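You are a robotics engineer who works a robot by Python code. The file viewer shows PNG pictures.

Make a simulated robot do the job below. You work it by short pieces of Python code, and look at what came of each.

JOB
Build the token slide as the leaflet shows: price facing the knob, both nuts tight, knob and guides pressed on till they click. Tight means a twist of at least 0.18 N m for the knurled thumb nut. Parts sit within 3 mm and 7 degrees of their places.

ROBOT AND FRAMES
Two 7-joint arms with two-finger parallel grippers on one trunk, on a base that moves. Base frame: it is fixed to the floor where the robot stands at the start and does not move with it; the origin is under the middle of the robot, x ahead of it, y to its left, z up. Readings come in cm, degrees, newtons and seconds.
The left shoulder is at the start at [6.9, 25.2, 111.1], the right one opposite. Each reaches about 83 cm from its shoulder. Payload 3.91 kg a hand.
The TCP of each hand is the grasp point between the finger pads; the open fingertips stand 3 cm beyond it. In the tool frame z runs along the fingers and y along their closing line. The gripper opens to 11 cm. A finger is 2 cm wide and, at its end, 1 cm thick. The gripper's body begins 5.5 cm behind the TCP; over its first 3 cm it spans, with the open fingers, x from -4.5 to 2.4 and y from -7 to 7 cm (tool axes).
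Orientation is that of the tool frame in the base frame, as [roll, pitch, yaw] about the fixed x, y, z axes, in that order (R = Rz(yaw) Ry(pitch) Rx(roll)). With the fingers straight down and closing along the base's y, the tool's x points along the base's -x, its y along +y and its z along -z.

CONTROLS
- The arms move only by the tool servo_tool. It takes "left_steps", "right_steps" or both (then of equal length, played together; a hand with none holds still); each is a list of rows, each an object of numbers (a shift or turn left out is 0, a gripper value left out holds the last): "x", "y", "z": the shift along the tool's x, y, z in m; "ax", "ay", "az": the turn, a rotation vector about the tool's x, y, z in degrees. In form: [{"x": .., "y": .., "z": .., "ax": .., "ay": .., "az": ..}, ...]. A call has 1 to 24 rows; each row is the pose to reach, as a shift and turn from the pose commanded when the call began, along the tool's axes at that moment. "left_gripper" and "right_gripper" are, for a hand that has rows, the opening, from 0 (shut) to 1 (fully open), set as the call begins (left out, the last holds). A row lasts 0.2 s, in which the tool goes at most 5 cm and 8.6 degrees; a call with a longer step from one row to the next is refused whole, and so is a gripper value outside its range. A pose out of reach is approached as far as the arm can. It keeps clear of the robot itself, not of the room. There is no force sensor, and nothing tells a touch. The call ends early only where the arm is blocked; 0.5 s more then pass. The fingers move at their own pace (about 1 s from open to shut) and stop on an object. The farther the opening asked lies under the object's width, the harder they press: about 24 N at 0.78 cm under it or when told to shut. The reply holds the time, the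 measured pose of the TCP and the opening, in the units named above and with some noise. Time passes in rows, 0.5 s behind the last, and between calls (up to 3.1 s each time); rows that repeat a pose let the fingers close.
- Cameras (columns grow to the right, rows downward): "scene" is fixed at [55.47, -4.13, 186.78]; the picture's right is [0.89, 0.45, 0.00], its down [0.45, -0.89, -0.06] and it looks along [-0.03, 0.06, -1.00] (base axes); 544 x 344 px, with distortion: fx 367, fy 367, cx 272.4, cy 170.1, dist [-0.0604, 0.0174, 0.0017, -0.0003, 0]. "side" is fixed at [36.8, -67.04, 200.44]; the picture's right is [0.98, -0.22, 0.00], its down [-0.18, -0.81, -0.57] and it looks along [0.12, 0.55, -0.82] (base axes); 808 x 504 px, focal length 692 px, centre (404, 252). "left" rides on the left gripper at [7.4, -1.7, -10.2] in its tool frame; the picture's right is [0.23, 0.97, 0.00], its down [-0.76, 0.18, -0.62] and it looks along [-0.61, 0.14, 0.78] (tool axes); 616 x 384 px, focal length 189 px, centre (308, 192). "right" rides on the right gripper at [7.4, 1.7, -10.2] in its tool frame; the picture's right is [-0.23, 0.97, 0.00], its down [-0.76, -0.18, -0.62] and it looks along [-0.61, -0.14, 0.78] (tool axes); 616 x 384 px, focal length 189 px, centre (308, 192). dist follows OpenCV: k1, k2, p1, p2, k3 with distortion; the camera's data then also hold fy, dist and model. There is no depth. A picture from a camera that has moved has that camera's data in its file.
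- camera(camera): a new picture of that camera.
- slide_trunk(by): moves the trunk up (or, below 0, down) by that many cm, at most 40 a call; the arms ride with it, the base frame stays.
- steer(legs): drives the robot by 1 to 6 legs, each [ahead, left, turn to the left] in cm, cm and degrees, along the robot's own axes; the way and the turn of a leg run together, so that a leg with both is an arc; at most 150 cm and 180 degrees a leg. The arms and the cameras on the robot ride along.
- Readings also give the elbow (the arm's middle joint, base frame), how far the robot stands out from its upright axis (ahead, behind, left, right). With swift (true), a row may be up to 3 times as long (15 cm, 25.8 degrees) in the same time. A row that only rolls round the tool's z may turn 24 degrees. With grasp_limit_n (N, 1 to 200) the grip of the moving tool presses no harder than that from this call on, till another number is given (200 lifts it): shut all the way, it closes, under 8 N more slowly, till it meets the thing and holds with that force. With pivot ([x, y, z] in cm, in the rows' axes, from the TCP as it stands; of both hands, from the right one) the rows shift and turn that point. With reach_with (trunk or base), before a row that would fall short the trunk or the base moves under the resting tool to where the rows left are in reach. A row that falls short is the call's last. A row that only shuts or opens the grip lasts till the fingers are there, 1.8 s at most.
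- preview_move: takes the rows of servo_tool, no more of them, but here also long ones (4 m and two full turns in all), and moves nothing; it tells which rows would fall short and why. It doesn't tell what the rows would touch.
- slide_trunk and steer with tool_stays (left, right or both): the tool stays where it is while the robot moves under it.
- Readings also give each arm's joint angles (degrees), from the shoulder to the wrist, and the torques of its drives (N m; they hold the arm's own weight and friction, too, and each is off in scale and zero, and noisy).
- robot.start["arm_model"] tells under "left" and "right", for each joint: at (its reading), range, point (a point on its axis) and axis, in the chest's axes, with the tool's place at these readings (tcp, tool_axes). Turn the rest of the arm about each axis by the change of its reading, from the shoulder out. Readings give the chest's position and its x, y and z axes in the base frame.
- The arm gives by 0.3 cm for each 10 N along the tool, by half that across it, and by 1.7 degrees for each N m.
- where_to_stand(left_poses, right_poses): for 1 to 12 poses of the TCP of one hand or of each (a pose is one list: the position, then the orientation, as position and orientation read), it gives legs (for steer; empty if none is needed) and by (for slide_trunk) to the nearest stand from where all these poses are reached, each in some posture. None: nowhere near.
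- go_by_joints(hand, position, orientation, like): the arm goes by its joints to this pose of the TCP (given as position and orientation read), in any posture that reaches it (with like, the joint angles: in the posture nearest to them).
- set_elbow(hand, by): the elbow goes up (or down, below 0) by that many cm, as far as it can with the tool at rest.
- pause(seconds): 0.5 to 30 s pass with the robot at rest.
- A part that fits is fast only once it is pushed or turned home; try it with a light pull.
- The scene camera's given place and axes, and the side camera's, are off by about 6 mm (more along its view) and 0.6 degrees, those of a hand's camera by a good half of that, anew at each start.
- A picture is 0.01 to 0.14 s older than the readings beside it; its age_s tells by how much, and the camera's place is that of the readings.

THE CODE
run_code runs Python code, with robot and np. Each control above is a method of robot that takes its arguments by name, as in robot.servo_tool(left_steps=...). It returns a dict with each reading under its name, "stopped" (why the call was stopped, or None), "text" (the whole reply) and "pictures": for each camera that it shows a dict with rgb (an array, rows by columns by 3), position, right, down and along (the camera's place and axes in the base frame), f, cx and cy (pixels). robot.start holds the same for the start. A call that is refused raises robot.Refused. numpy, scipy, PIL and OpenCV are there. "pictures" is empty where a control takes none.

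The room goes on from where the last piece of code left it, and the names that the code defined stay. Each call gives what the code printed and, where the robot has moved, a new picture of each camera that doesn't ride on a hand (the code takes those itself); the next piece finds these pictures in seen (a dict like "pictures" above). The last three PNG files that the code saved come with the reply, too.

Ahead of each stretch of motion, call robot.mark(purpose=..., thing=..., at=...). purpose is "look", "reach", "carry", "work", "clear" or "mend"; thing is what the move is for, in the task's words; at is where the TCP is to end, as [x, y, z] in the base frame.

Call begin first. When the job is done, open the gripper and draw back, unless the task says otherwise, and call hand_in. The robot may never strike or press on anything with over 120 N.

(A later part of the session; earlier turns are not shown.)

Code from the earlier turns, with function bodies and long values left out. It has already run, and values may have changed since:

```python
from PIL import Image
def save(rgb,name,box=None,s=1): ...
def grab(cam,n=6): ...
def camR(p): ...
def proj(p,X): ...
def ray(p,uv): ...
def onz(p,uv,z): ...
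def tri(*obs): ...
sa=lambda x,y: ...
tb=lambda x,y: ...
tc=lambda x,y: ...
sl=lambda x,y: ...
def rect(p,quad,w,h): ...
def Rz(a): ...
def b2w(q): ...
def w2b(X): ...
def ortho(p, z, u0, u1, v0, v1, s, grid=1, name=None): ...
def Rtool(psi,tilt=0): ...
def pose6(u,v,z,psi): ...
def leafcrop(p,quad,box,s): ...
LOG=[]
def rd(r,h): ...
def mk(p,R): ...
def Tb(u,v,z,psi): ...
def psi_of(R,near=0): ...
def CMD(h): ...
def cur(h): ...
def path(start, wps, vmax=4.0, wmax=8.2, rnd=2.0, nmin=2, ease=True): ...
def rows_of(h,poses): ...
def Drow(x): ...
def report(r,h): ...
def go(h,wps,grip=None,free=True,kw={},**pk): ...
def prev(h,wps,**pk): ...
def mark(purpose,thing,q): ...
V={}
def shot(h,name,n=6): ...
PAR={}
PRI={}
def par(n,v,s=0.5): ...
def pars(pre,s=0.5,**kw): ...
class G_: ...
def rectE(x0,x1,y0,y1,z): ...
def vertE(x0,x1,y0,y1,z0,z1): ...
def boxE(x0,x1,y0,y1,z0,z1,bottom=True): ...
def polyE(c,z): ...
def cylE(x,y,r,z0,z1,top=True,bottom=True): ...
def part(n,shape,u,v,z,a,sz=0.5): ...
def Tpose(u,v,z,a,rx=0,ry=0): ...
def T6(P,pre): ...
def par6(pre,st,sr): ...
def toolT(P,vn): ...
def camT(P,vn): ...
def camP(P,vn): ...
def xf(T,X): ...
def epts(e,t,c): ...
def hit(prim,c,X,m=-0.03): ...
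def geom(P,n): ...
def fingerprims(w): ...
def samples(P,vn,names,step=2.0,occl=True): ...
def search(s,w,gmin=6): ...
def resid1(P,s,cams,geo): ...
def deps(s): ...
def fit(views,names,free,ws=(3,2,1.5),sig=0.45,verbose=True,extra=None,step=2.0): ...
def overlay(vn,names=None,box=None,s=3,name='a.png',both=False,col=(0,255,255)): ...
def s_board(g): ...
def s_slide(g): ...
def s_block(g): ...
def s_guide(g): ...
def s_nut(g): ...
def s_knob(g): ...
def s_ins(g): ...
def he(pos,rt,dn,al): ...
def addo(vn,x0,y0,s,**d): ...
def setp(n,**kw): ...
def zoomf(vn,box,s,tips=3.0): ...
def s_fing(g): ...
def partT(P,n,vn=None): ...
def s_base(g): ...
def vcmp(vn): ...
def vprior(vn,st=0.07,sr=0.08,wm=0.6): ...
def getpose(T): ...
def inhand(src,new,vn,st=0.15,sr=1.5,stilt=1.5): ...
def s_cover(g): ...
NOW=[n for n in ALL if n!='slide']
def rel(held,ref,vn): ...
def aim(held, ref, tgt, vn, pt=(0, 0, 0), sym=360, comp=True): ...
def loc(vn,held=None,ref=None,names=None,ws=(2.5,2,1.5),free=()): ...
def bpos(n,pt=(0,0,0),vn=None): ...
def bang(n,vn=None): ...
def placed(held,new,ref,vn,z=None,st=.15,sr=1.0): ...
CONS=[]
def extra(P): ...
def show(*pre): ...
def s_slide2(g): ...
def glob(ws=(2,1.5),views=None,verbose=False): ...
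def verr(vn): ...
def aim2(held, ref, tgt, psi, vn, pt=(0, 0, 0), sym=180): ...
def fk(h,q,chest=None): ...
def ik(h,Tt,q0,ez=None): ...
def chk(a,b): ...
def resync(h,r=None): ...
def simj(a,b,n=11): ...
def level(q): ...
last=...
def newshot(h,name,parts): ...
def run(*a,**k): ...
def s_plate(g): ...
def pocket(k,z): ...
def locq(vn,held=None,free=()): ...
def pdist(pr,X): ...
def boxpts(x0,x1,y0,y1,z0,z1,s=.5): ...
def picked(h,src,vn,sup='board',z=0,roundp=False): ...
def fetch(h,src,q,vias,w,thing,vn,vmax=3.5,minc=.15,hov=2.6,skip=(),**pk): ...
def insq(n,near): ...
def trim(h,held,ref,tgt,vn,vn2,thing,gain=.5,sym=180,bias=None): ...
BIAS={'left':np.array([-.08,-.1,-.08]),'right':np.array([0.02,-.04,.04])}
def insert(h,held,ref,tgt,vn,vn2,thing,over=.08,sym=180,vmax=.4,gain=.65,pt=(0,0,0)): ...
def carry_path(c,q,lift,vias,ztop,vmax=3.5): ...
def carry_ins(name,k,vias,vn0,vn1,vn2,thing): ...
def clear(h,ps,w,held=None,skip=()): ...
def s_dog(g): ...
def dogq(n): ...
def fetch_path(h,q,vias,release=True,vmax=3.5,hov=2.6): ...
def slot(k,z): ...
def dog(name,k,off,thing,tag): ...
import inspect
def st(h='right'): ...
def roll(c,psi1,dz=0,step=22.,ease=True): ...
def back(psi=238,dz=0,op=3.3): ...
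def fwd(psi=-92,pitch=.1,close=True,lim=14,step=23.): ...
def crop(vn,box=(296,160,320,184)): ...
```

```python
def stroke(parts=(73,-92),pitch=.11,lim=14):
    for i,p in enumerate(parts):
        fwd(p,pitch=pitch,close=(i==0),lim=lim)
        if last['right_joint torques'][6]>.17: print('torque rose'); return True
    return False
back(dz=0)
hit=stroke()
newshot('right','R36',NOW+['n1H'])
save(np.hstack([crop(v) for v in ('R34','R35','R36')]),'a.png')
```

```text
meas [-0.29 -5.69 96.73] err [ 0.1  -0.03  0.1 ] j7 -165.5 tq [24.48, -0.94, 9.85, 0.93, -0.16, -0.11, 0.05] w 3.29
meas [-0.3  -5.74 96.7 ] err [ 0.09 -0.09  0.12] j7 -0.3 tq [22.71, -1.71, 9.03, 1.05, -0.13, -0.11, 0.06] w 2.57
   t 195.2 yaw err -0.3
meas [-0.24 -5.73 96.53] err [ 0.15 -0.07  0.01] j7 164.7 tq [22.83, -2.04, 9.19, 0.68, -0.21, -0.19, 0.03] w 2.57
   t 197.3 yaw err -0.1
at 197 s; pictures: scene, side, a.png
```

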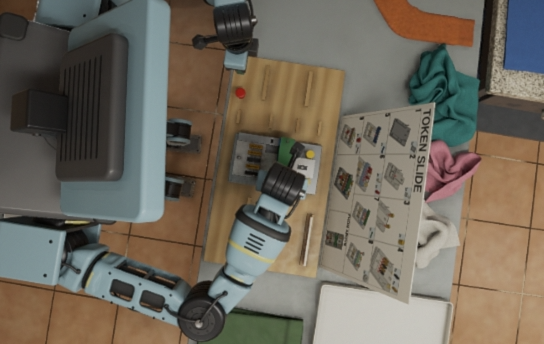

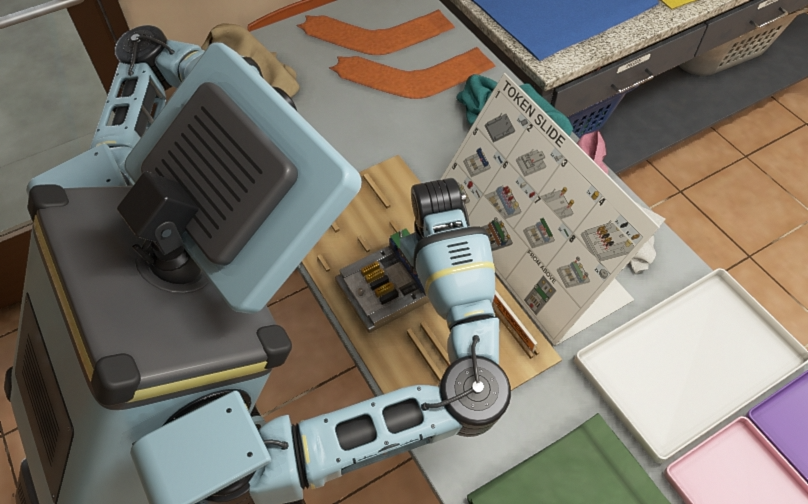

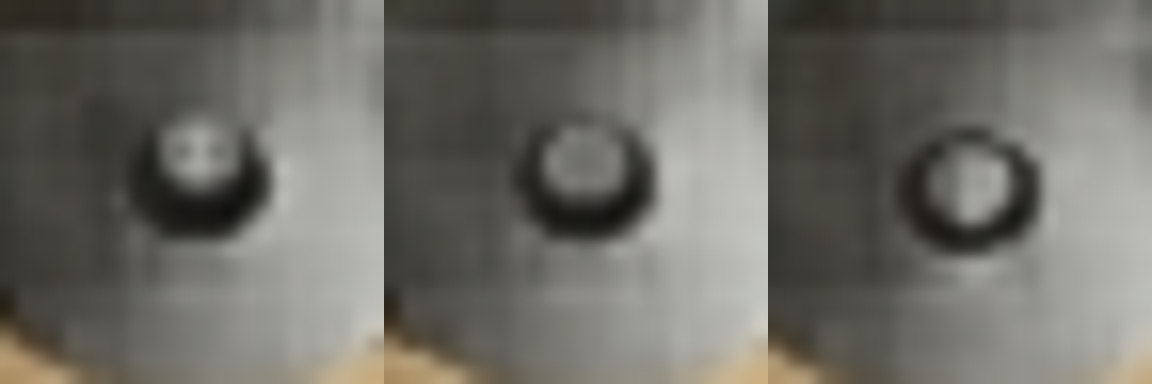

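```python
back(dz=0.03)
hit=stroke(parts=(128,18,-92))
newshot('right','R37',NOW+['n1H'])
save(np.hstack([crop(v) for v in ('R35','R36','R37')]),'a.png')
```

```text
meas [-0.3  -5.7  96.53] err [ 0.08 -0.04 -0.02] j7 -165.8 tq [24.61, -2.01, 10.1, 0.7, 0.0, -0.26, -0.02] w 3.25
meas [-0.44 -5.71 96.43] err [-0.05 -0.06 -0.09] j7 -55.3 tq [26.03, -2.86, 11.61, 0.79, -0.19, 0.12, 0.04] w 2.58
   t 203.5 yaw err -0.1
meas [-0.37 -5.54 96.43] err [ 0.02  0.12 -0.06] j7 54.6 tq [23.25, -1.14, 9.6, 1.23, 0.11, -0.1, 0.05] w 2.58
   t 205.0 yaw err -0.1
meas [-0.38 -5.76 96.4 ] err [ 0.01 -0.1  -0.05] j7 164.5 tq [24.16, -0.82, 10.19, 1.01, -0.19, -0.14, 0.17] w 2.6
   t 206.6 yaw err 0.2
at 207 s; pictures: scene, side, a.png
```

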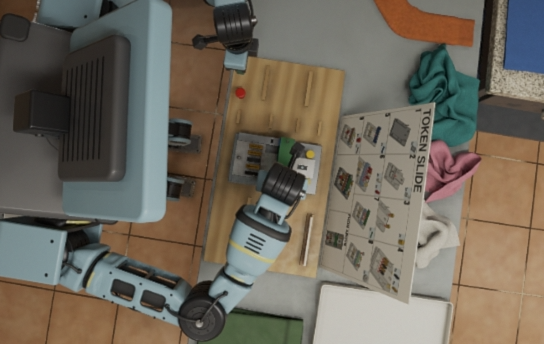

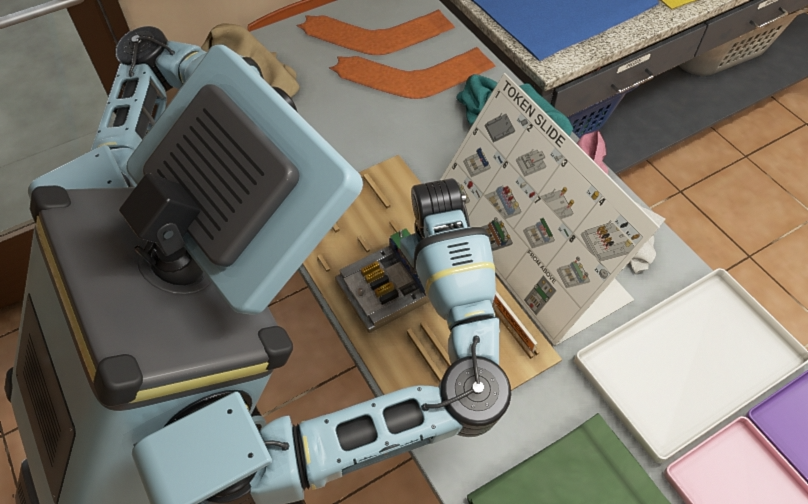

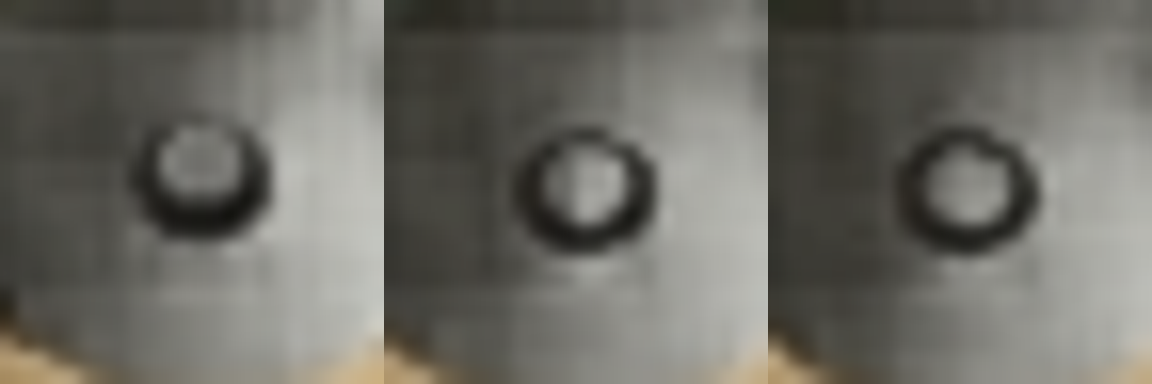

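```python
save(np.hstack([V[v]['rgb'][130:200,275:345] for v in ('R35','R36','R37')]),'a.png',s=7)
locq('R37',held='n1H'); print(rel('n1H','base','R37'))
overlay('R37',s=2,name='b.png')
tq=[]
for i in range(3):
    r=robot.pause(seconds=.5); tq.append(r['right_joint torques'][6]); print(r['right_joint torques'],r['right_orientation'],r['right_gripper_width'],r['right_joint angles'][6])
free=[r['right_joint torques'][6] for r in LOG[:-20] if 'right_joint torques' in r]; print(np.mean(free),np.std(free),len(free))
```

```text
Traceback (most recent call last):
  File "code100", line 2, in <module>
    locq('R37',held='n1H'); print(rel('n1H','base','R37'))
    ~~~~^^^^^^^^^^^^^^^^^^
  File "code47", line 3, in locq
    fit([vn],[n for n in V[vn]['parts'] if n not in('fA','fB')],['v'+vn]+([held] if held else [])+list(free),ws=(2.5,2,1.5),verbose=False); print(vn,'verr',verr(vn))
    ~~~^^^^^^^^^^^^^^^^^^^^^^^^^^^^^^^^^^^^^^^^^^^^^^^^^^^^^^^^^^^^^^^^^^^^^^^^^^^^^^^^^^^^^^^^^^^^^^^^^^^^^^^^^^^^^^^^^^^^^^^^^^^^^^^^^^^
TypeError: 'bool' object is not callable
at 207 s; pictures: a.png
```

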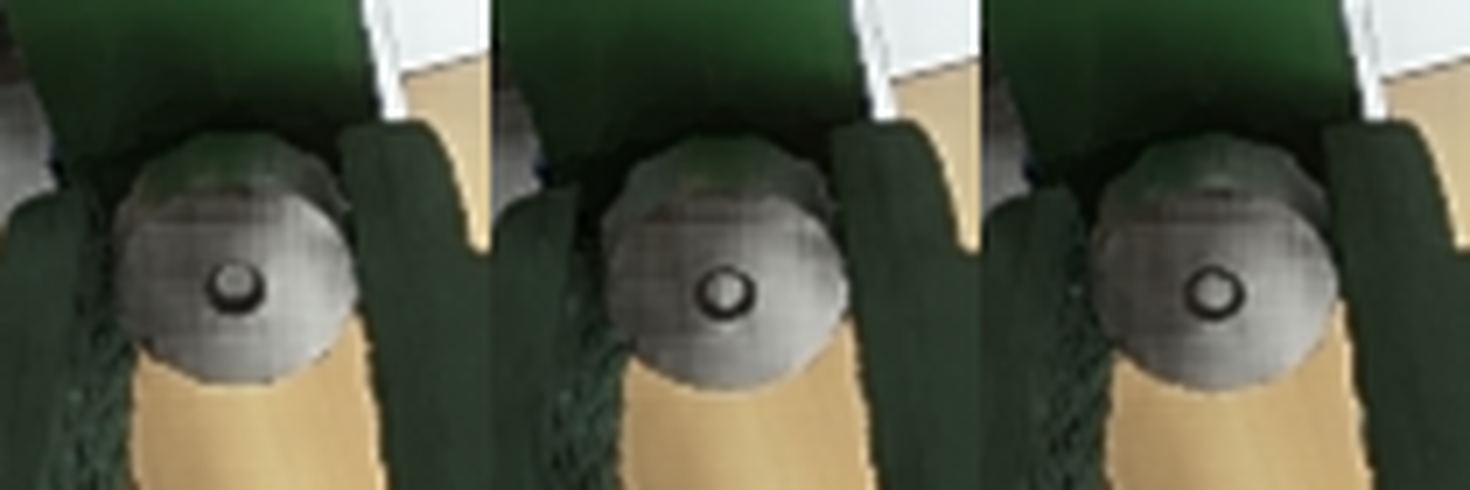

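```python
import linecache, re, gc, types, dis
ks=[k for k in linecache.cache if str(k).startswith('code')]; print(len(ks),ks[:5])
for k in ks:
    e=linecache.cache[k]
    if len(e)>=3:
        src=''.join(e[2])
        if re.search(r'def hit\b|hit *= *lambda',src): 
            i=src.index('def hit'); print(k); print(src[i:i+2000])
users=[n for n,f in list(globals().items()) if isinstance(f,types.FunctionType) and 'hit' in f.__code__.co_names]; print(users)
for nm in ['st','roll','back','fwd','stroke','crop','b','c','q','p','r','e','n','ps','f','free','tq','w']:
    u=[n for n,f in list(globals().items()) if isinstance(f,types.FunctionType) and any(i.opname=='LOAD_GLOBAL' and i.argval==nm for i in dis.get_instructions(f))]
    if u: print(nm,u)
```

```text
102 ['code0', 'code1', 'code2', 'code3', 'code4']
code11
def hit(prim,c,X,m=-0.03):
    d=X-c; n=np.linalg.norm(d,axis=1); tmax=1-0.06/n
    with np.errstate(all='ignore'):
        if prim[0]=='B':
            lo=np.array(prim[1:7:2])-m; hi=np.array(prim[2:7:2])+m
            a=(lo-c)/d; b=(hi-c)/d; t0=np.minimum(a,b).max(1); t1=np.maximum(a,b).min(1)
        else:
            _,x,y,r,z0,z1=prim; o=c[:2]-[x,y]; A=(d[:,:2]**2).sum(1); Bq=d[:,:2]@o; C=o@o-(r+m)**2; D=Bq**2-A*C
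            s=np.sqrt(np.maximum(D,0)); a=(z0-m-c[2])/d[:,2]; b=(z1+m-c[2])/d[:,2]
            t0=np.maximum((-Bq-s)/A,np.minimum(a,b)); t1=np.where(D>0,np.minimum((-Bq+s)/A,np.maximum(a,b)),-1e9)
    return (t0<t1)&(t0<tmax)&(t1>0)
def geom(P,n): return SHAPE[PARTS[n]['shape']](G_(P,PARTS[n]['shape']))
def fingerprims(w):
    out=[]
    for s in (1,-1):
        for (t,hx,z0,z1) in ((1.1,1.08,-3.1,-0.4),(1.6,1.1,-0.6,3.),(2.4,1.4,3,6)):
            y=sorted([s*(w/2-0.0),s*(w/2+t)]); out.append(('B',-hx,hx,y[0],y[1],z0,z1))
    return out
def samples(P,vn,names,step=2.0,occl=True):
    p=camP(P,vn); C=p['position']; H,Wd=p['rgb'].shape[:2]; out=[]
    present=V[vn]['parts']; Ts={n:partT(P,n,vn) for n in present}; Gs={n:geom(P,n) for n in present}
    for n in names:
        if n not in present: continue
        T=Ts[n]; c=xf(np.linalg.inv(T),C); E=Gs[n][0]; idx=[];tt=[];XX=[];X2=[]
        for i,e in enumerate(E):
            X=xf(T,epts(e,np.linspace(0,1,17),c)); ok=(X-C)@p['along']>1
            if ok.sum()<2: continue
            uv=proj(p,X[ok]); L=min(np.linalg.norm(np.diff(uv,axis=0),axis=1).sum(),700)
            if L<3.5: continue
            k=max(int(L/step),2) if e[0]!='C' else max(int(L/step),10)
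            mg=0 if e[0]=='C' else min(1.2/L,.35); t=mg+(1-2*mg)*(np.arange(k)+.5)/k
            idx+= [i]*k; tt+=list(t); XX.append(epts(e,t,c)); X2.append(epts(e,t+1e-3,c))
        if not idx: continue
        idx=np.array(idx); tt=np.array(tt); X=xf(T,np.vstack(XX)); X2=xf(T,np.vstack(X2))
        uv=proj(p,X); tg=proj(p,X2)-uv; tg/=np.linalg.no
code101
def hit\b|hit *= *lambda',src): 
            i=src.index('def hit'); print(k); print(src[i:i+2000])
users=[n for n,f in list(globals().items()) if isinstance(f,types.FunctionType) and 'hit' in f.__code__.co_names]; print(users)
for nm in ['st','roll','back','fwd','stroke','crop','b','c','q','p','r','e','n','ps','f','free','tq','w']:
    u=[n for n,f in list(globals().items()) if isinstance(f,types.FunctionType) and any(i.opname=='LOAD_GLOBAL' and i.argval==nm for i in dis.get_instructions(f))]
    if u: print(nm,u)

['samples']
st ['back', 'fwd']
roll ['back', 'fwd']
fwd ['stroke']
at 207 s; pictures: none, as the robot has not moved
```

```python
src=''.join(linecache.cache['code11'][2]); i=src.index('def hit'); j=src.index('def geom'); exec(src[i:j],globals())
locq('R37',held='n1H'); print(rel('n1H','base','R37'))
overlay('R37',s=2,name='b.png')
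for i in range(3):
    r=robot.pause(seconds=.5); print(r['right_joint torques'],r['right_orientation'],r['right_gripper_width'],r['right_joint angles'][6])
fr=[r['right_joint torques'][6] for r in LOG[:-20] if 'right_joint torques' in r]; print(np.mean(fr),np.std(fr),len(fr))
```

```text
R37 verr [-0.02 -0.02  0.02  0.19]
[  0.    -5.74   4.46 103.16  -0.     0.05]
[24.78, -1.44, 9.84, 0.77, 0.01, -0.25, 0.01] [180.0, 0.0, 106.5] 2.6 164.6
[24.73, -1.01, 9.79, 1.03, -0.16, -0.16, 0.03] [180.0, 0.0, 106.5] 2.6 164.6
[24.66, -1.04, 9.93, 0.98, -0.05, -0.19, -0.02] [180.0, 0.0, 106.5] 2.6 164.6
-0.0212987012987013 0.03308197804002427 77
at 208 s; pictures: scene, side, b.png
```

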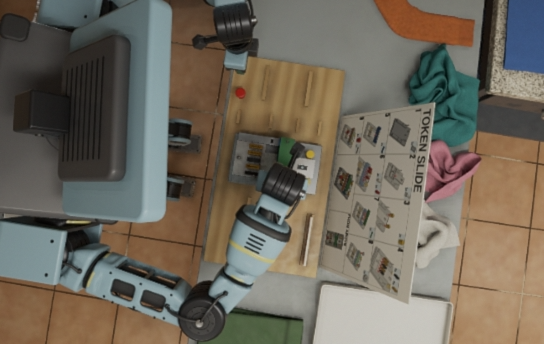

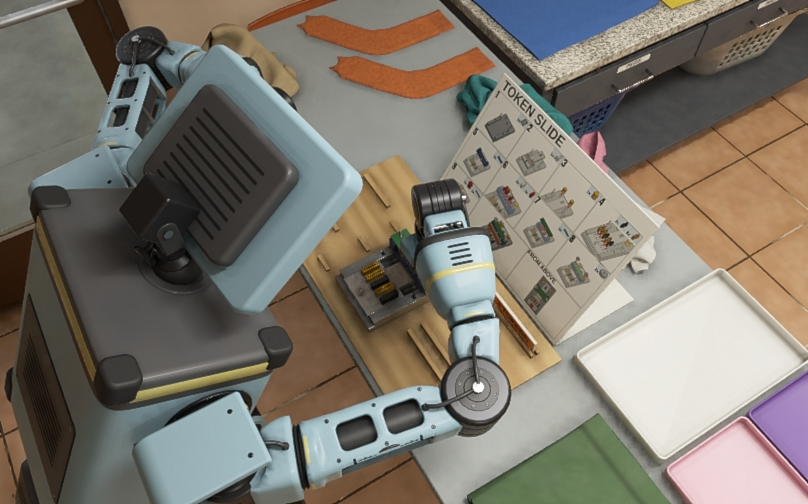

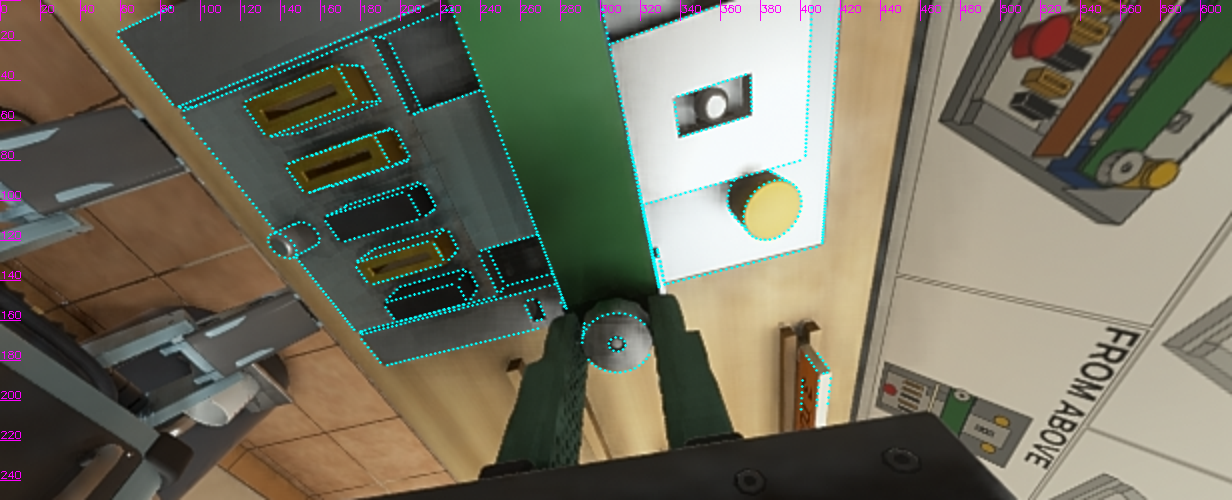

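```python
back(psi=-47,dz=0)
c=cur('right'); mark('work','thumb nut',c)
for i in range(5):
    c=cur('right'); ps=([c] if i==0 else [])+[c+[0,0,0,-8]]
    run(right=ps,rg=0 if i==0 else None,free=False,quiet=True,grasp_limit_n=22); st()
    print('   yaw err',round((last['right_orientation'][2]-18.4-180-cur('right')[3]+180)%360-180,2))
    if last['right_joint torques'][6]>.27: break
newshot('right','R38',NOW+['n1H']); locq('R38',held='n1H'); print(rel('n1H','base','R38'))
save(np.hstack([V[v]['rgb'][130:200,275:345] for v in ('R37','R38')]),'a.png',s=7)
```

```text
meas [-0.32 -5.62 96.4 ] err [ 0.07  0.04 -0.05] j7 119.5 tq [24.04, -2.07, 9.93, 0.7, -0.08, -0.19, 0.03] w 3.3
meas [-0.4  -5.59 96.44] err [-0.02  0.07 -0.01] j7 127.1 tq [24.43, -0.88, 10.41, 0.96, -0.22, 0.03, 0.43] w 2.54
   yaw err 0.6
R38 verr [-0.04  0.04  0.    0.6 ]
[  0.02  -5.72   4.48 140.57   0.03   0.11]
at 210 s; pictures: scene, side, a.png
```

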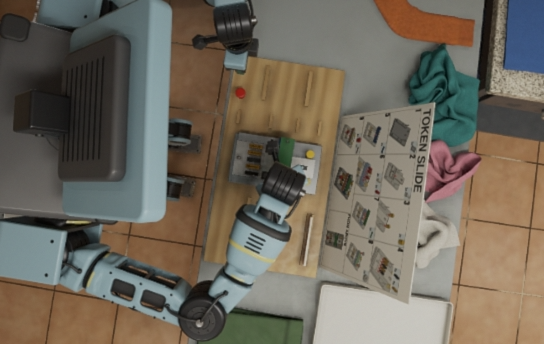

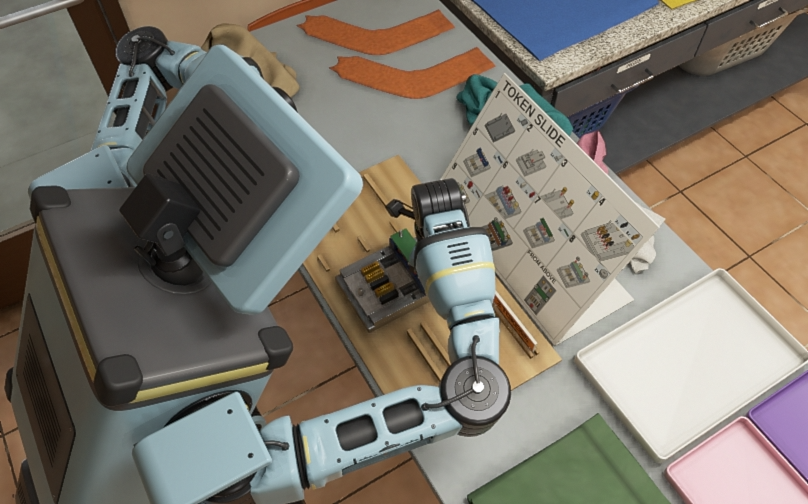

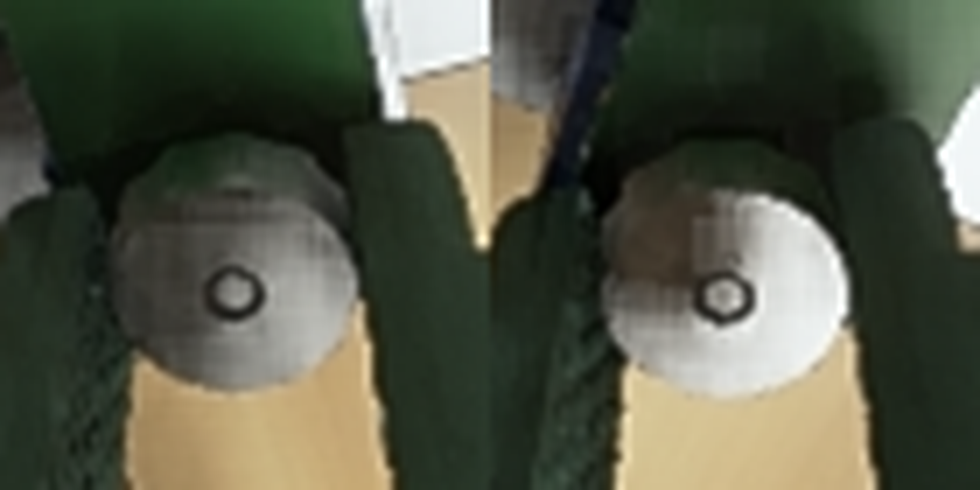

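```python
placed('n1H','n1P','base','R38')
fit(['R29','R30','R31'],[n for n in NOW if n!='n1P'],['n2'],ws=(3,2,1.5),verbose=False); show('n2'); print(bpos('n2',(0,0,0)))
p2=bpos('n2',(0,0,0)); b=np.r_[BIAS['right'],0]
qR=np.array([p2[0],p2[1],90.26,90])-b; c=cur('right')
ps=path(c,[(c[0],c[1],99.2,c[3]+8),(qR[0],qR[1]+3,99.2,60),(qR[0],qR[1],94,88),(qR[0],qR[1],91.8,90)],vmax=3.2,wmax=15,rnd=2.5,ease=False)
ps=[c,c+(ps[0]-c)*[.4,.4,.4,.1]]+ps+[qR+[0,0,.7,0],qR+[0,0,.15,0],qR]
print(np.round(ps,1))
clear('right',ps,4.0)
mark('reach','thumb nut',qR)
try: run(right=ps,rg=4.0)
except robot.Refused as e: print('refused',e)
```

```text
n2 {'u': 2.546, 'v': -22.09}
[ -0.1  -22.01  86.93]
[[ -0.4  -5.7  96.5 -55. ]
 [ -0.4  -5.9  97.4 -53.9]
 [ -0.4  -6.2  98.8 -43.5]
 [ -0.3  -7.9  99.2 -29.4]
 [ -0.3  -9.6  99.2 -15.2]
 [ -0.3 -11.4  99.2  -1.1]
 [ -0.2 -13.2  99.2  13.1]
 [ -0.2 -14.9  99.2  27.3]
 [ -0.2 -16.7  99.2  41.4]
 [ -0.2 -18.4  98.8  55.6]
 [ -0.1 -20.1  97.4  69.7]
 [ -0.1 -21.5  94.7  83.4]
 [ -0.1 -22.   91.8  90. ]
 [ -0.1 -22.   90.9  90. ]
 [ -0.1 -22.   90.4  90. ]
 [ -0.1 -22.   90.2  90. ]]
clearance {'n2': (0.69, 13), 'blockP': (1.16, 1), 'covP': (0.61, 1), 'n1P': (0.57, 2)} rows 16
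refused row 3 steps farther than a row can; nothing moved
at 210 s; pictures: scene, side
```

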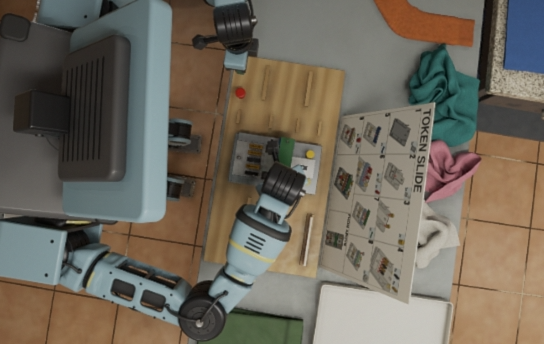

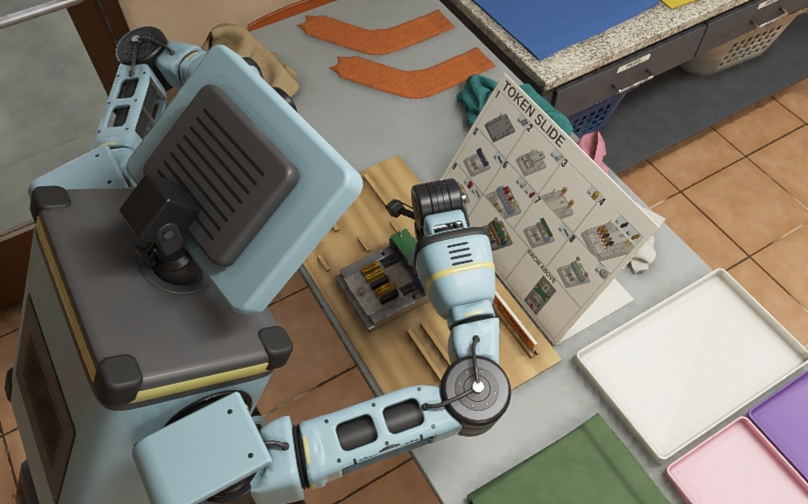

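```python
c=cur('right')
ps=path(c,[(c[0],c[1],99.2,c[3]+16),(qR[0],qR[1]+3,99.2,48),(qR[0],qR[1],94.5,76),(qR[0],qR[1],91.8,88)],vmax=3.2,wmax=8.3,rnd=2.0,ease=False)
ps=[c,c+(ps[0]-c)*[.4,.4,.4,.2]]+ps+[qR+[0,0,.7,0],qR+[0,0,.15,0],qR]
if clear('right',ps,4.0)>.4:
    mark('reach','thumb nut',qR)
    run(right=ps,rg=4.0)
    newshot('right','R39',NOW); locq('R39',free=['n2']); print(bpos('n2',(0,0,0)),w2b(toolT(PAR,'R39')[:3,3]))
    overlay('R39',s=2,name='a.png')
```

```text
clearance {'n2': (0.69, 20), 'blockP': (1.1, 1), 'covP': (0.55, 1), 'n1P': (0.72, 2)} rows 23
right t 215.5 cmd [ -0.14 -22.01  90.23  90.  ] err [ 0.03  0.   -0.02] rot [-0.  -0.1 -0. ] w 4.05 
   q [109.9, 42.4, -80.7, 102.0, 84.0, -94.4, -31.3] tq [22.03, -0.09, 9.87, 1.32, -0.16, -0.15, 0.04] elb [-19. -47. 107.]
R39 verr [ 0.03  0.1  -0.03  0.02]
[ -0.14 -22.1   86.93] [ -0.12 -21.91  90.2 ]
at 215 s; pictures: scene, side, a.png
```

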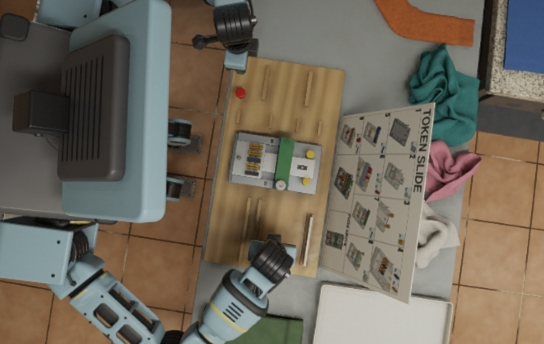

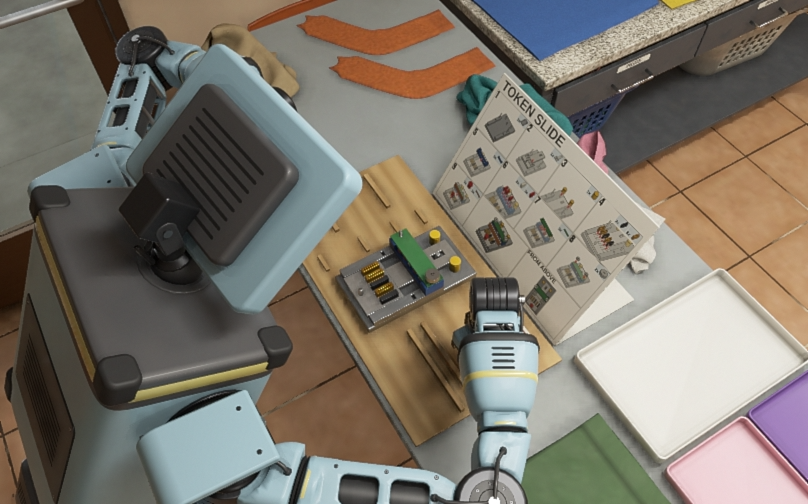

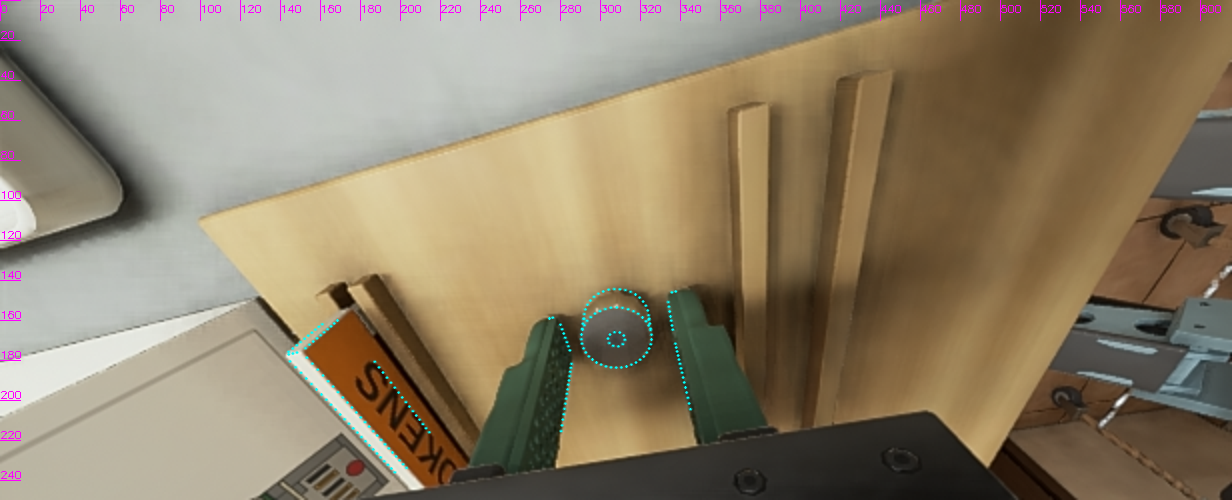

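```python
c=cur('right'); q=c+[-.02,-.17,0,0]; mark('reach','thumb nut',q)
run(right=[q],quiet=True); run(right=[q],rg=0,free=False,grasp_limit_n=22)
picked('right','n2','R40',sup='board',z=0,roundp=True)
overlay('R40',box=(250,110,370,210),s=6,name='b.png',both=True)
qR=aim2('n2H','base',(0,5.69,6.3,None),225,'R40')-np.r_[BIAS['right'],0]; print(qR)
c=cur('right')
wR=[(c[0],c[1],95,c[3]+14),(c[0],c[1]+5,99.9,c[3]+38),(qR[0],qR[1]-1.5,99.9,qR[3]-8),qR]
psR=path(c,wR,vmax=3.2,wmax=8.3,rnd=2.5); psR.append(qR)
clear('right',psR,2.55,held='n2H'); prev('right',wR,vmax=3.2,wmax=8.3,rnd=2.5)
```

```text
right t 216.5 cmd [ -0.16 -22.18  90.23  90.  ] err [-0.14 -0.03 -0.01] rot [ 0.1 -0.2 -0. ] w 2.63 
   q [109.8, 42.8, -80.6, 102.3, 84.0, -94.4, -31.4] tq [22.39, 0.02, 9.88, 1.22, -0.1, -0.25, -0.02] elb [-19. -47. 107.]
n2H {'u': 0.041, 'v': -0.012, 'z': -3.29}
R40 verr [-0.08  0.01 -0.01  0.  ] rel [  2.43 -22.21   0.     0.     0.08  -0.16]
[ -0.4    5.76  98.34 225.  ]
clearance {'base': (0.27, 17)} rows 19
every row is in reach
at 217 s; pictures: scene, side, b.png
```

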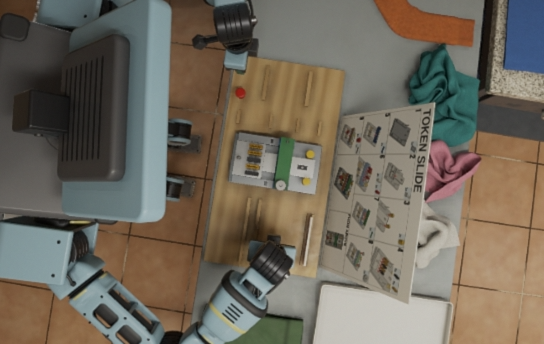

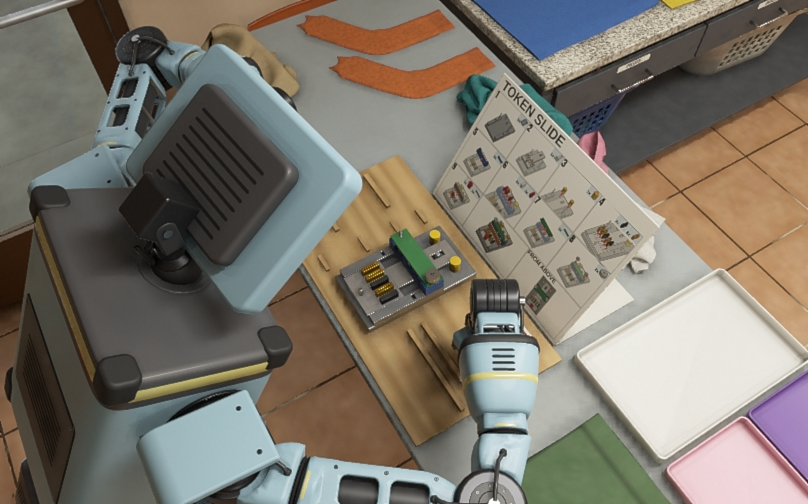

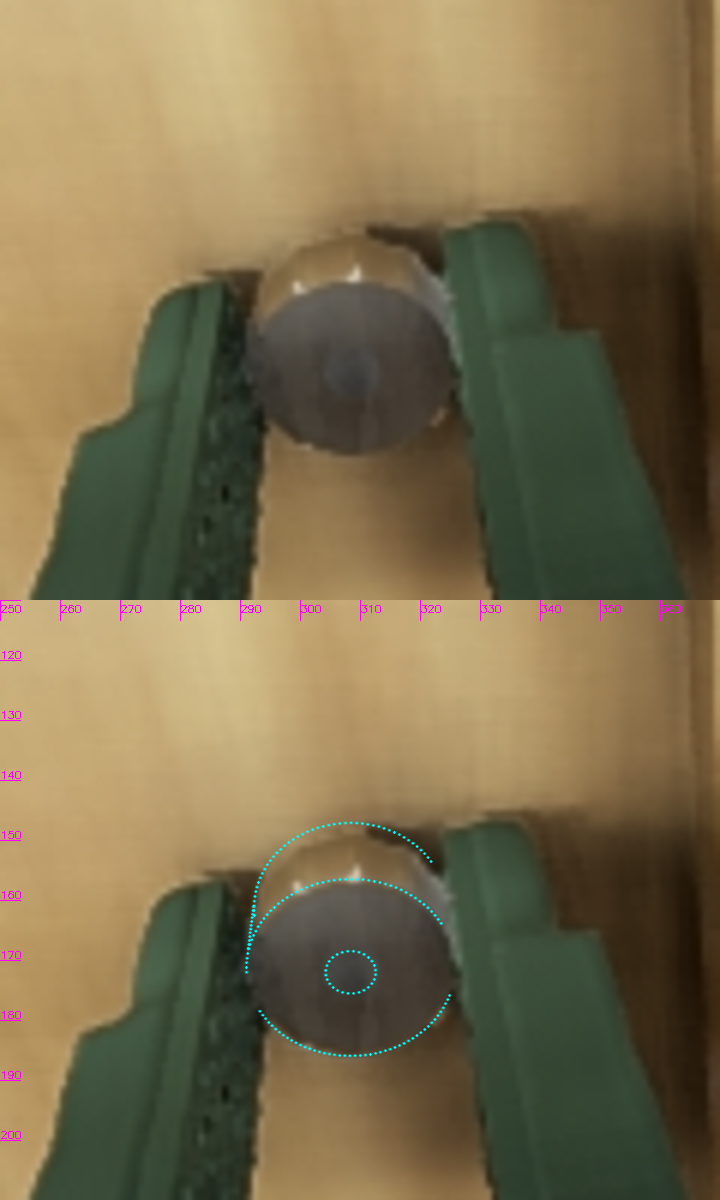

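```python
qR=aim2('n2H','base',(0,5.69,6.35,None),243,'R40')-np.r_[BIAS['right'],0]
wR=[(c[0],c[1],95,c[3]+16),(c[0],c[1]+5,99.9,c[3]+44),(qR[0],qR[1]-1.5,99.9,qR[3]-8),qR]
psR=path(c,wR,vmax=3.2,wmax=8.3,rnd=2.5); psR.append(qR)
cl=clear('right',psR,2.55,held='n2H')
tx=robot.preview_move(right_steps=rows_of('right',psR))['text']; print(tx)
if cl>.2 and 'every row' in tx:
    mark('carry','thumb nut',qR); run(right=psR)
    newshot('right','R41',NOW+['n2H']); 
    CONS[:]=[x for x in CONS if x[0]!='n2H']; PRI['n2H.z']=(PAR['n2H.z'],.02); PRI['n2H.u']=(PAR['n2H.u'],.1)
    locq('R41',held='n2H'); show('n2H'); print(rel('n2H','base','R41'))
    overlay('R41',s=2,name='a.png'); print(last['text'])
```

```text
clearance {'base': (0.32, 19)} rows 21
every row is in reach
right t 220.9 cmd [ -0.41   5.77  98.39 243.  ] err [-0.03  0.02 -0.16] rot [-0.   0.   0.2] w 2.63 
   q [119.4, -1.7, -79.5, 72.4, 87.3, -100.0, -169.3] tq [24.77, -0.74, 9.18, 1.1, -0.2, -0.08, 0.03] elb [-12. -22. 112.]
R41 verr [-0.02  0.1  -0.03  0.12]
n2H {'u': 0.069, 'v': -0.003, 'z': -3.291}
[ -0.06   5.77   6.29 153.17  -0.05   0.05]
t: 220.9
left_position: [33.17, 22.36, 97.79]
left_orientation: [-179.8, 0.2, -161.6]
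left_gripper_width: 4.57
left_joint angles: [126.3, 63.5, -86.3, 134.4, 99.5, -94.9, 71.7]
left_joint torques: [10.84, 0.18, 7.3, -1.89, 0.21, -0.09, 0.06]
left_elbow: [12.2, 45.07, 113.58]
right_position: [52.76, 9.25, 98.23]
right_orientation: [-180.0, 0.0, 81.6]
right_gripper_width: 2.63
right_joint angles: [119.4, -1.7, -79.5, 72.4, 87.3, -100.0, -169.3]
right_joint torques: [24.77, -0.74, 9.18, 1.1, -0.2, -0.08, 0.03]
right_elbow: [50.9, -21.01, 112.22]
right joints allow a turn about the tool's z of: [340.0, 0.0]
trunk travel left (down, up): [-37.5, 13.9]
robot x, y, heading: [6.21, -13.19, 18.4]
stands out: [58.6, 29.9, 60.0, 30.9]
chest position: [10.98, -11.85, 112.22]
chest axes: [[0.8315, 0.2745, -0.483], [-0.3135, 0.9496, 0.0], [0.4586, 0.1514, 0.8756]]
at 221 s; pictures: scene, side, a.png
```

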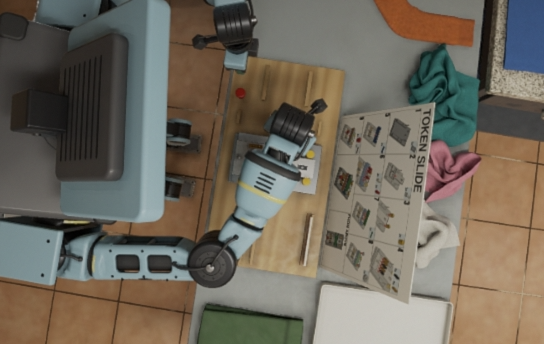

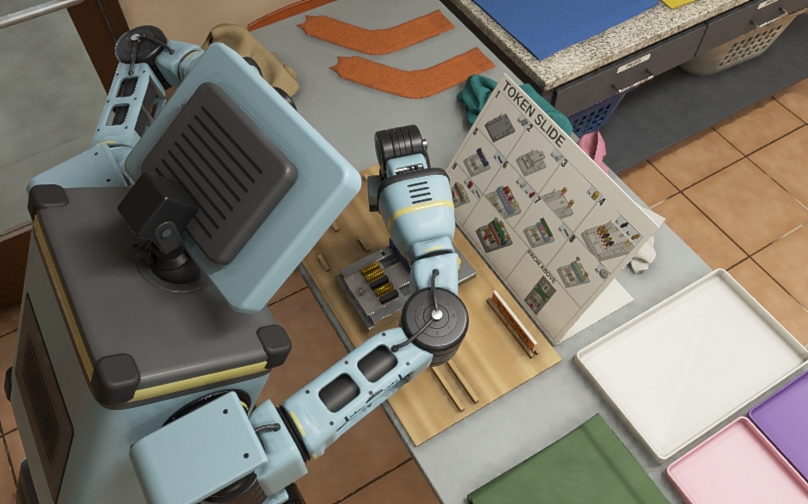

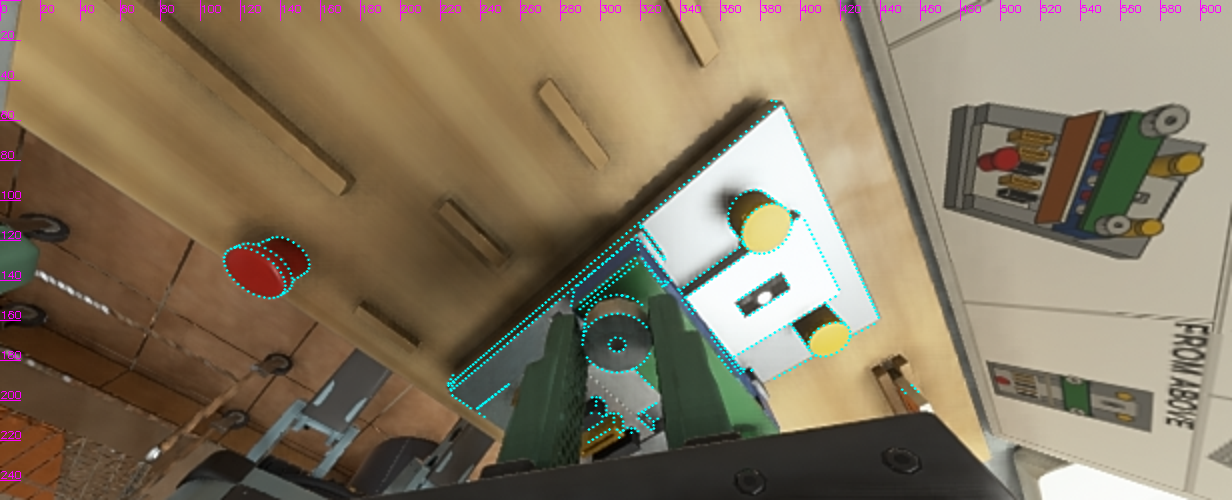

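```python
c=cur('right'); q=np.array([c[0]+.05,c[1]-.05,97.5,242])
mark('carry','thumb nut',q)
run(right=[np.r_[q[:2],c[2]-.12,q[3]],q+[0,0,.55,0],q+[0,0,.33,0],q+[0,0,.14,0],q],free=False)
newshot('right','R42',NOW+['n2H']); locq('R42'); e=rel('n2H','base','R42'); print(e); st()
if verr('R42')[2]<.12 and last['right_joint torques'][0]>22.5:
    c=cur('right'); q=np.r_[c[:2]+np.clip(np.array([0,5.69])-e[:2],-.05,.05)*.7,96.88,c[3]]; mark('carry','thumb nut',q)
    run(right=[q+[0,0,.42,0],q+[0,0,.22,0],q+[0,0,.07,0],q],free=False)
    newshot('right','R43',NOW+['n2H']); locq('R43'); print(rel('n2H','base','R43')); st()
    save(np.hstack([V[v]['rgb'][130:200,275:345] for v in ('R41','R42','R43')]),'a.png',s=7)
```

```text
right t 222.2 cmd [ -0.36   5.72  97.5  242.  ] err [ 0.03 -0.08 -0.04] rot [ 0.09 -0.05 -0.  ] w 2.63 
   q [118.5, -1.5, -79.9, 72.7, 86.6, -99.4, -168.3] tq [25.07, -0.95, 9.29, 1.21, -0.18, -0.15, -0.01] elb [-12. -23. 112.]
R42 verr [ 0.03  0.05 -0.03  0.06]
[  0.04   5.66   5.4  152.1   -0.08   0.05]
meas [-0.33  5.64 97.46] err [ 0.03 -0.08 -0.04] j7 -168.3 tq [25.07, -0.95, 9.29, 1.21, -0.18, -0.15, -0.01] w 2.63
right t 223.1 cmd [ -0.39   5.74  96.88 242.  ] err [-0.09 -0.02  0.  ] rot [ 0.09 -0.05  0.1 ] w 2.63 
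   q [118.1, -1.5, -80.1, 72.8, 86.3, -99.1, -168.3] tq [23.9, -1.32, 8.24, 0.83, -0.27, -0.42, -0.06] elb [-12. -22. 111.]
R43 verr [0.01 0.07 0.15 0.11]
[ -0.01   5.7    4.96 152.16  -0.1    0.05]
meas [-0.48  5.71 96.88] err [-0.09 -0.02  0.  ] j7 -168.3 tq [23.9, -1.32, 8.24, 0.83, -0.27, -0.42, -0.06] w 2.63
at 223 s; pictures: scene, side, a.png
```

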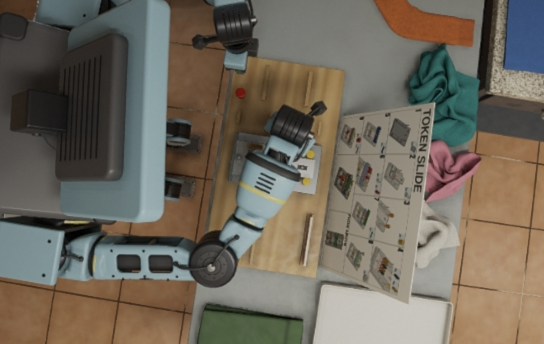

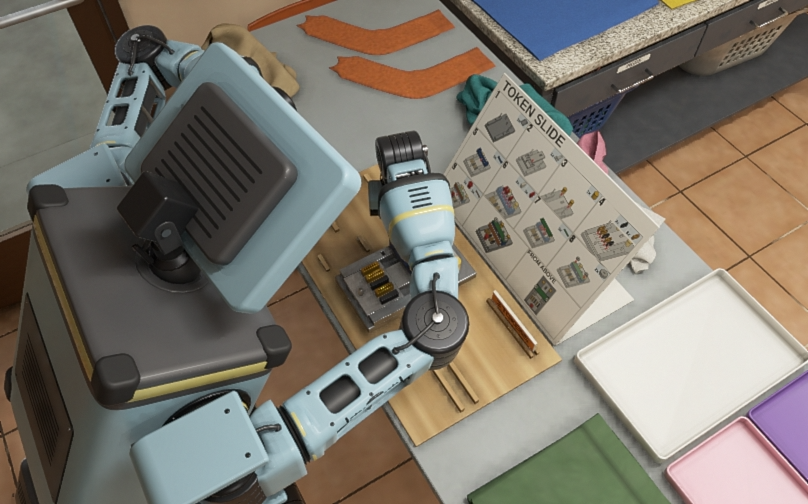

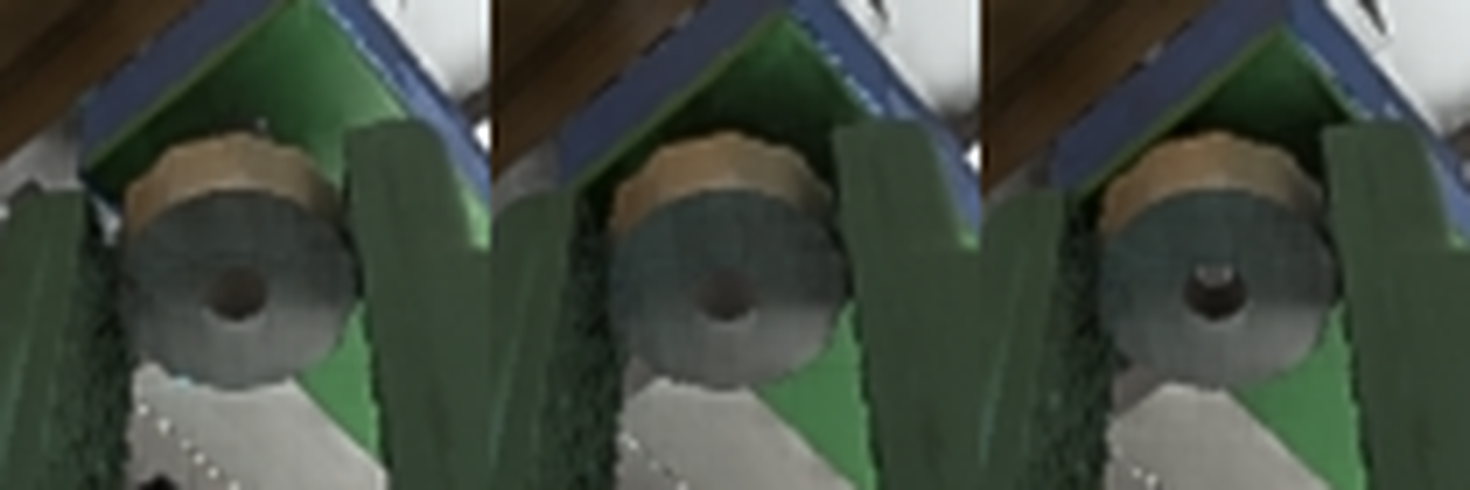

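```python
c=cur('right'); off=np.array([PAR['n2H.u'],PAR['n2H.v'],0])*.8; ctr=c[:3]+Rz(np.radians(c[3]))@off
ps=roll(c,-88,dz=-.13)
ps2=[np.r_[(ctr-Rz(np.radians(p[3]))@off)[:2],p[2:]] for p in ps]
mark('work','thumb nut',ps2[-1])
try: run(right=ps2,free=False,quiet=True)
except robot.Refused as e:
    print('refused',e); run(right=ps,free=False,quiet=True)
st(); newshot('right','R44',NOW+['n2H']); locq('R44'); print(rel('n2H','base','R44'), ctr, cur('right'))
save(np.hstack([crop(v) for v in ('R32','R43','R44')]),'a.png')
```

```text
meas [-0.39  5.76 96.78] err [0.02 0.01 0.03] j7 161.6 tq [21.76, -0.67, 7.42, 1.61, -0.16, -0.65, 0.05] w 2.63
R44 verr [ 0.01  0.06  0.16 -0.22]
[   0.      5.69    4.83 -178.18   -0.06    0.04] [-0.42  5.69 96.88] [ -0.42   5.75  96.75 -88.  ]
at 227 s; pictures: scene, side, a.png
```

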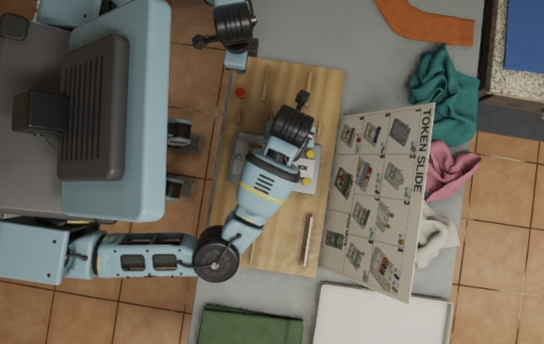

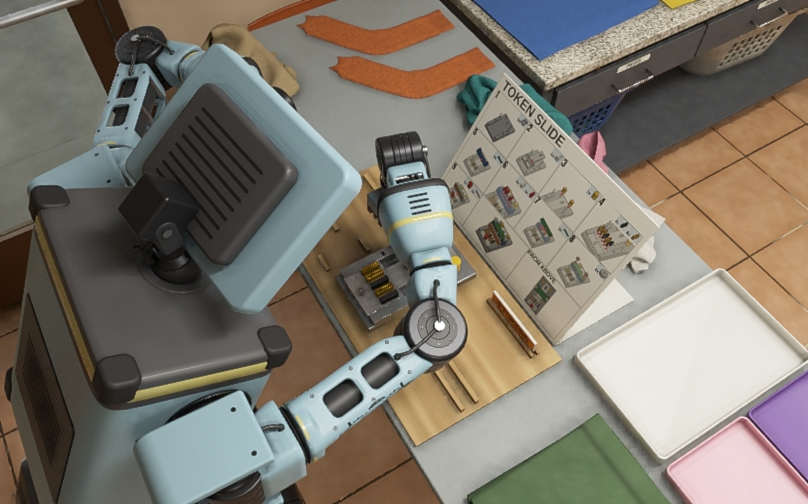

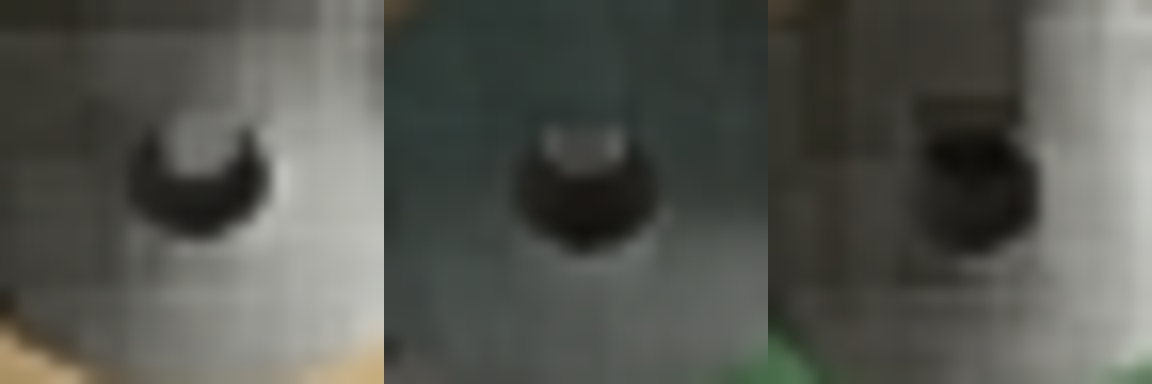

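```python
c=cur('right'); ps=roll(c,242,dz=.13,step=23.5); ctr2=np.array([-.40,5.68])
ps=[c]+[np.r_[c[:2]+(ctr2-c[:2])*(i+1)/len(ps),p[2:]] for i,p in enumerate(ps)]
mark('work','thumb nut',ps[-1]); run(right=ps,rg=3.3,quiet=True); st()
for k in range(3):
    if k: back(psi=242)
    fwd(-88,pitch=.115)
    newshot('right','R4%d'%(5+k),NOW+['n2H'])
    if last['right_joint torques'][6]>.13: print('torque rose'); break
save(np.hstack([crop(v) for v in ('R44','R45','R46','R47') if v in V]),'a.png')
PRI['n2H.z']=(PAR['n2H.z'],.15); PRI['n2H.u']=(0,.04)
vn=[v for v in ('R45','R46','R47') if v in V][-1]; locq(vn,held='n2H'); print(rel('n2H','base',vn)); show('n2H')
overlay(vn,s=2,name='b.png')
```

```text
meas [-0.41  5.78 96.95] err [-0.01  0.1   0.07] j7 -168.3 tq [25.42, -1.86, 9.59, 1.05, -0.12, -0.27, 0.04] w 3.27
meas [-0.37  5.54 96.89] err [ 0.03 -0.14  0.12] j7 161.3 tq [24.06, -1.08, 8.62, 1.52, -0.5, -0.74, 0.01] w 2.61
   t 235.2 yaw err -0.1
meas [-0.4   5.55 96.84] err [ 0.   -0.13  0.07] j7 -168.3 tq [24.78, -1.28, 9.55, 1.06, -0.03, -0.25, -0.02] w 3.33
meas [-0.4   5.75 96.61] err [ 0.    0.07 -0.06] j7 161.4 tq [24.68, -2.81, 9.39, 1.54, -0.22, -0.25, 0.01] w 2.64
   t 243.5 yaw err 0.0
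meas [-0.4   5.77 96.57] err [ 0.    0.09 -0.1 ] j7 -168.2 tq [24.96, -1.78, 9.39, 0.83, -0.14, -0.21, 0.04] w 3.35
meas [-0.4   5.69 96.58] err [0.   0.01 0.02] j7 161.5 tq [24.68, -0.67, 9.05, 1.55, -0.43, -0.71, 0.06] w 2.64
   t 251.8 yaw err -0.2
R47 verr [ 0.01  0.06  0.03 -0.09]
[   0.      5.69    4.57 -178.04   -0.18   -0.07]
n2H {'u': 0.011, 'v': -0.003, 'z': -3.245}
at 252 s; pictures: scene, side, a.png, b.png
```

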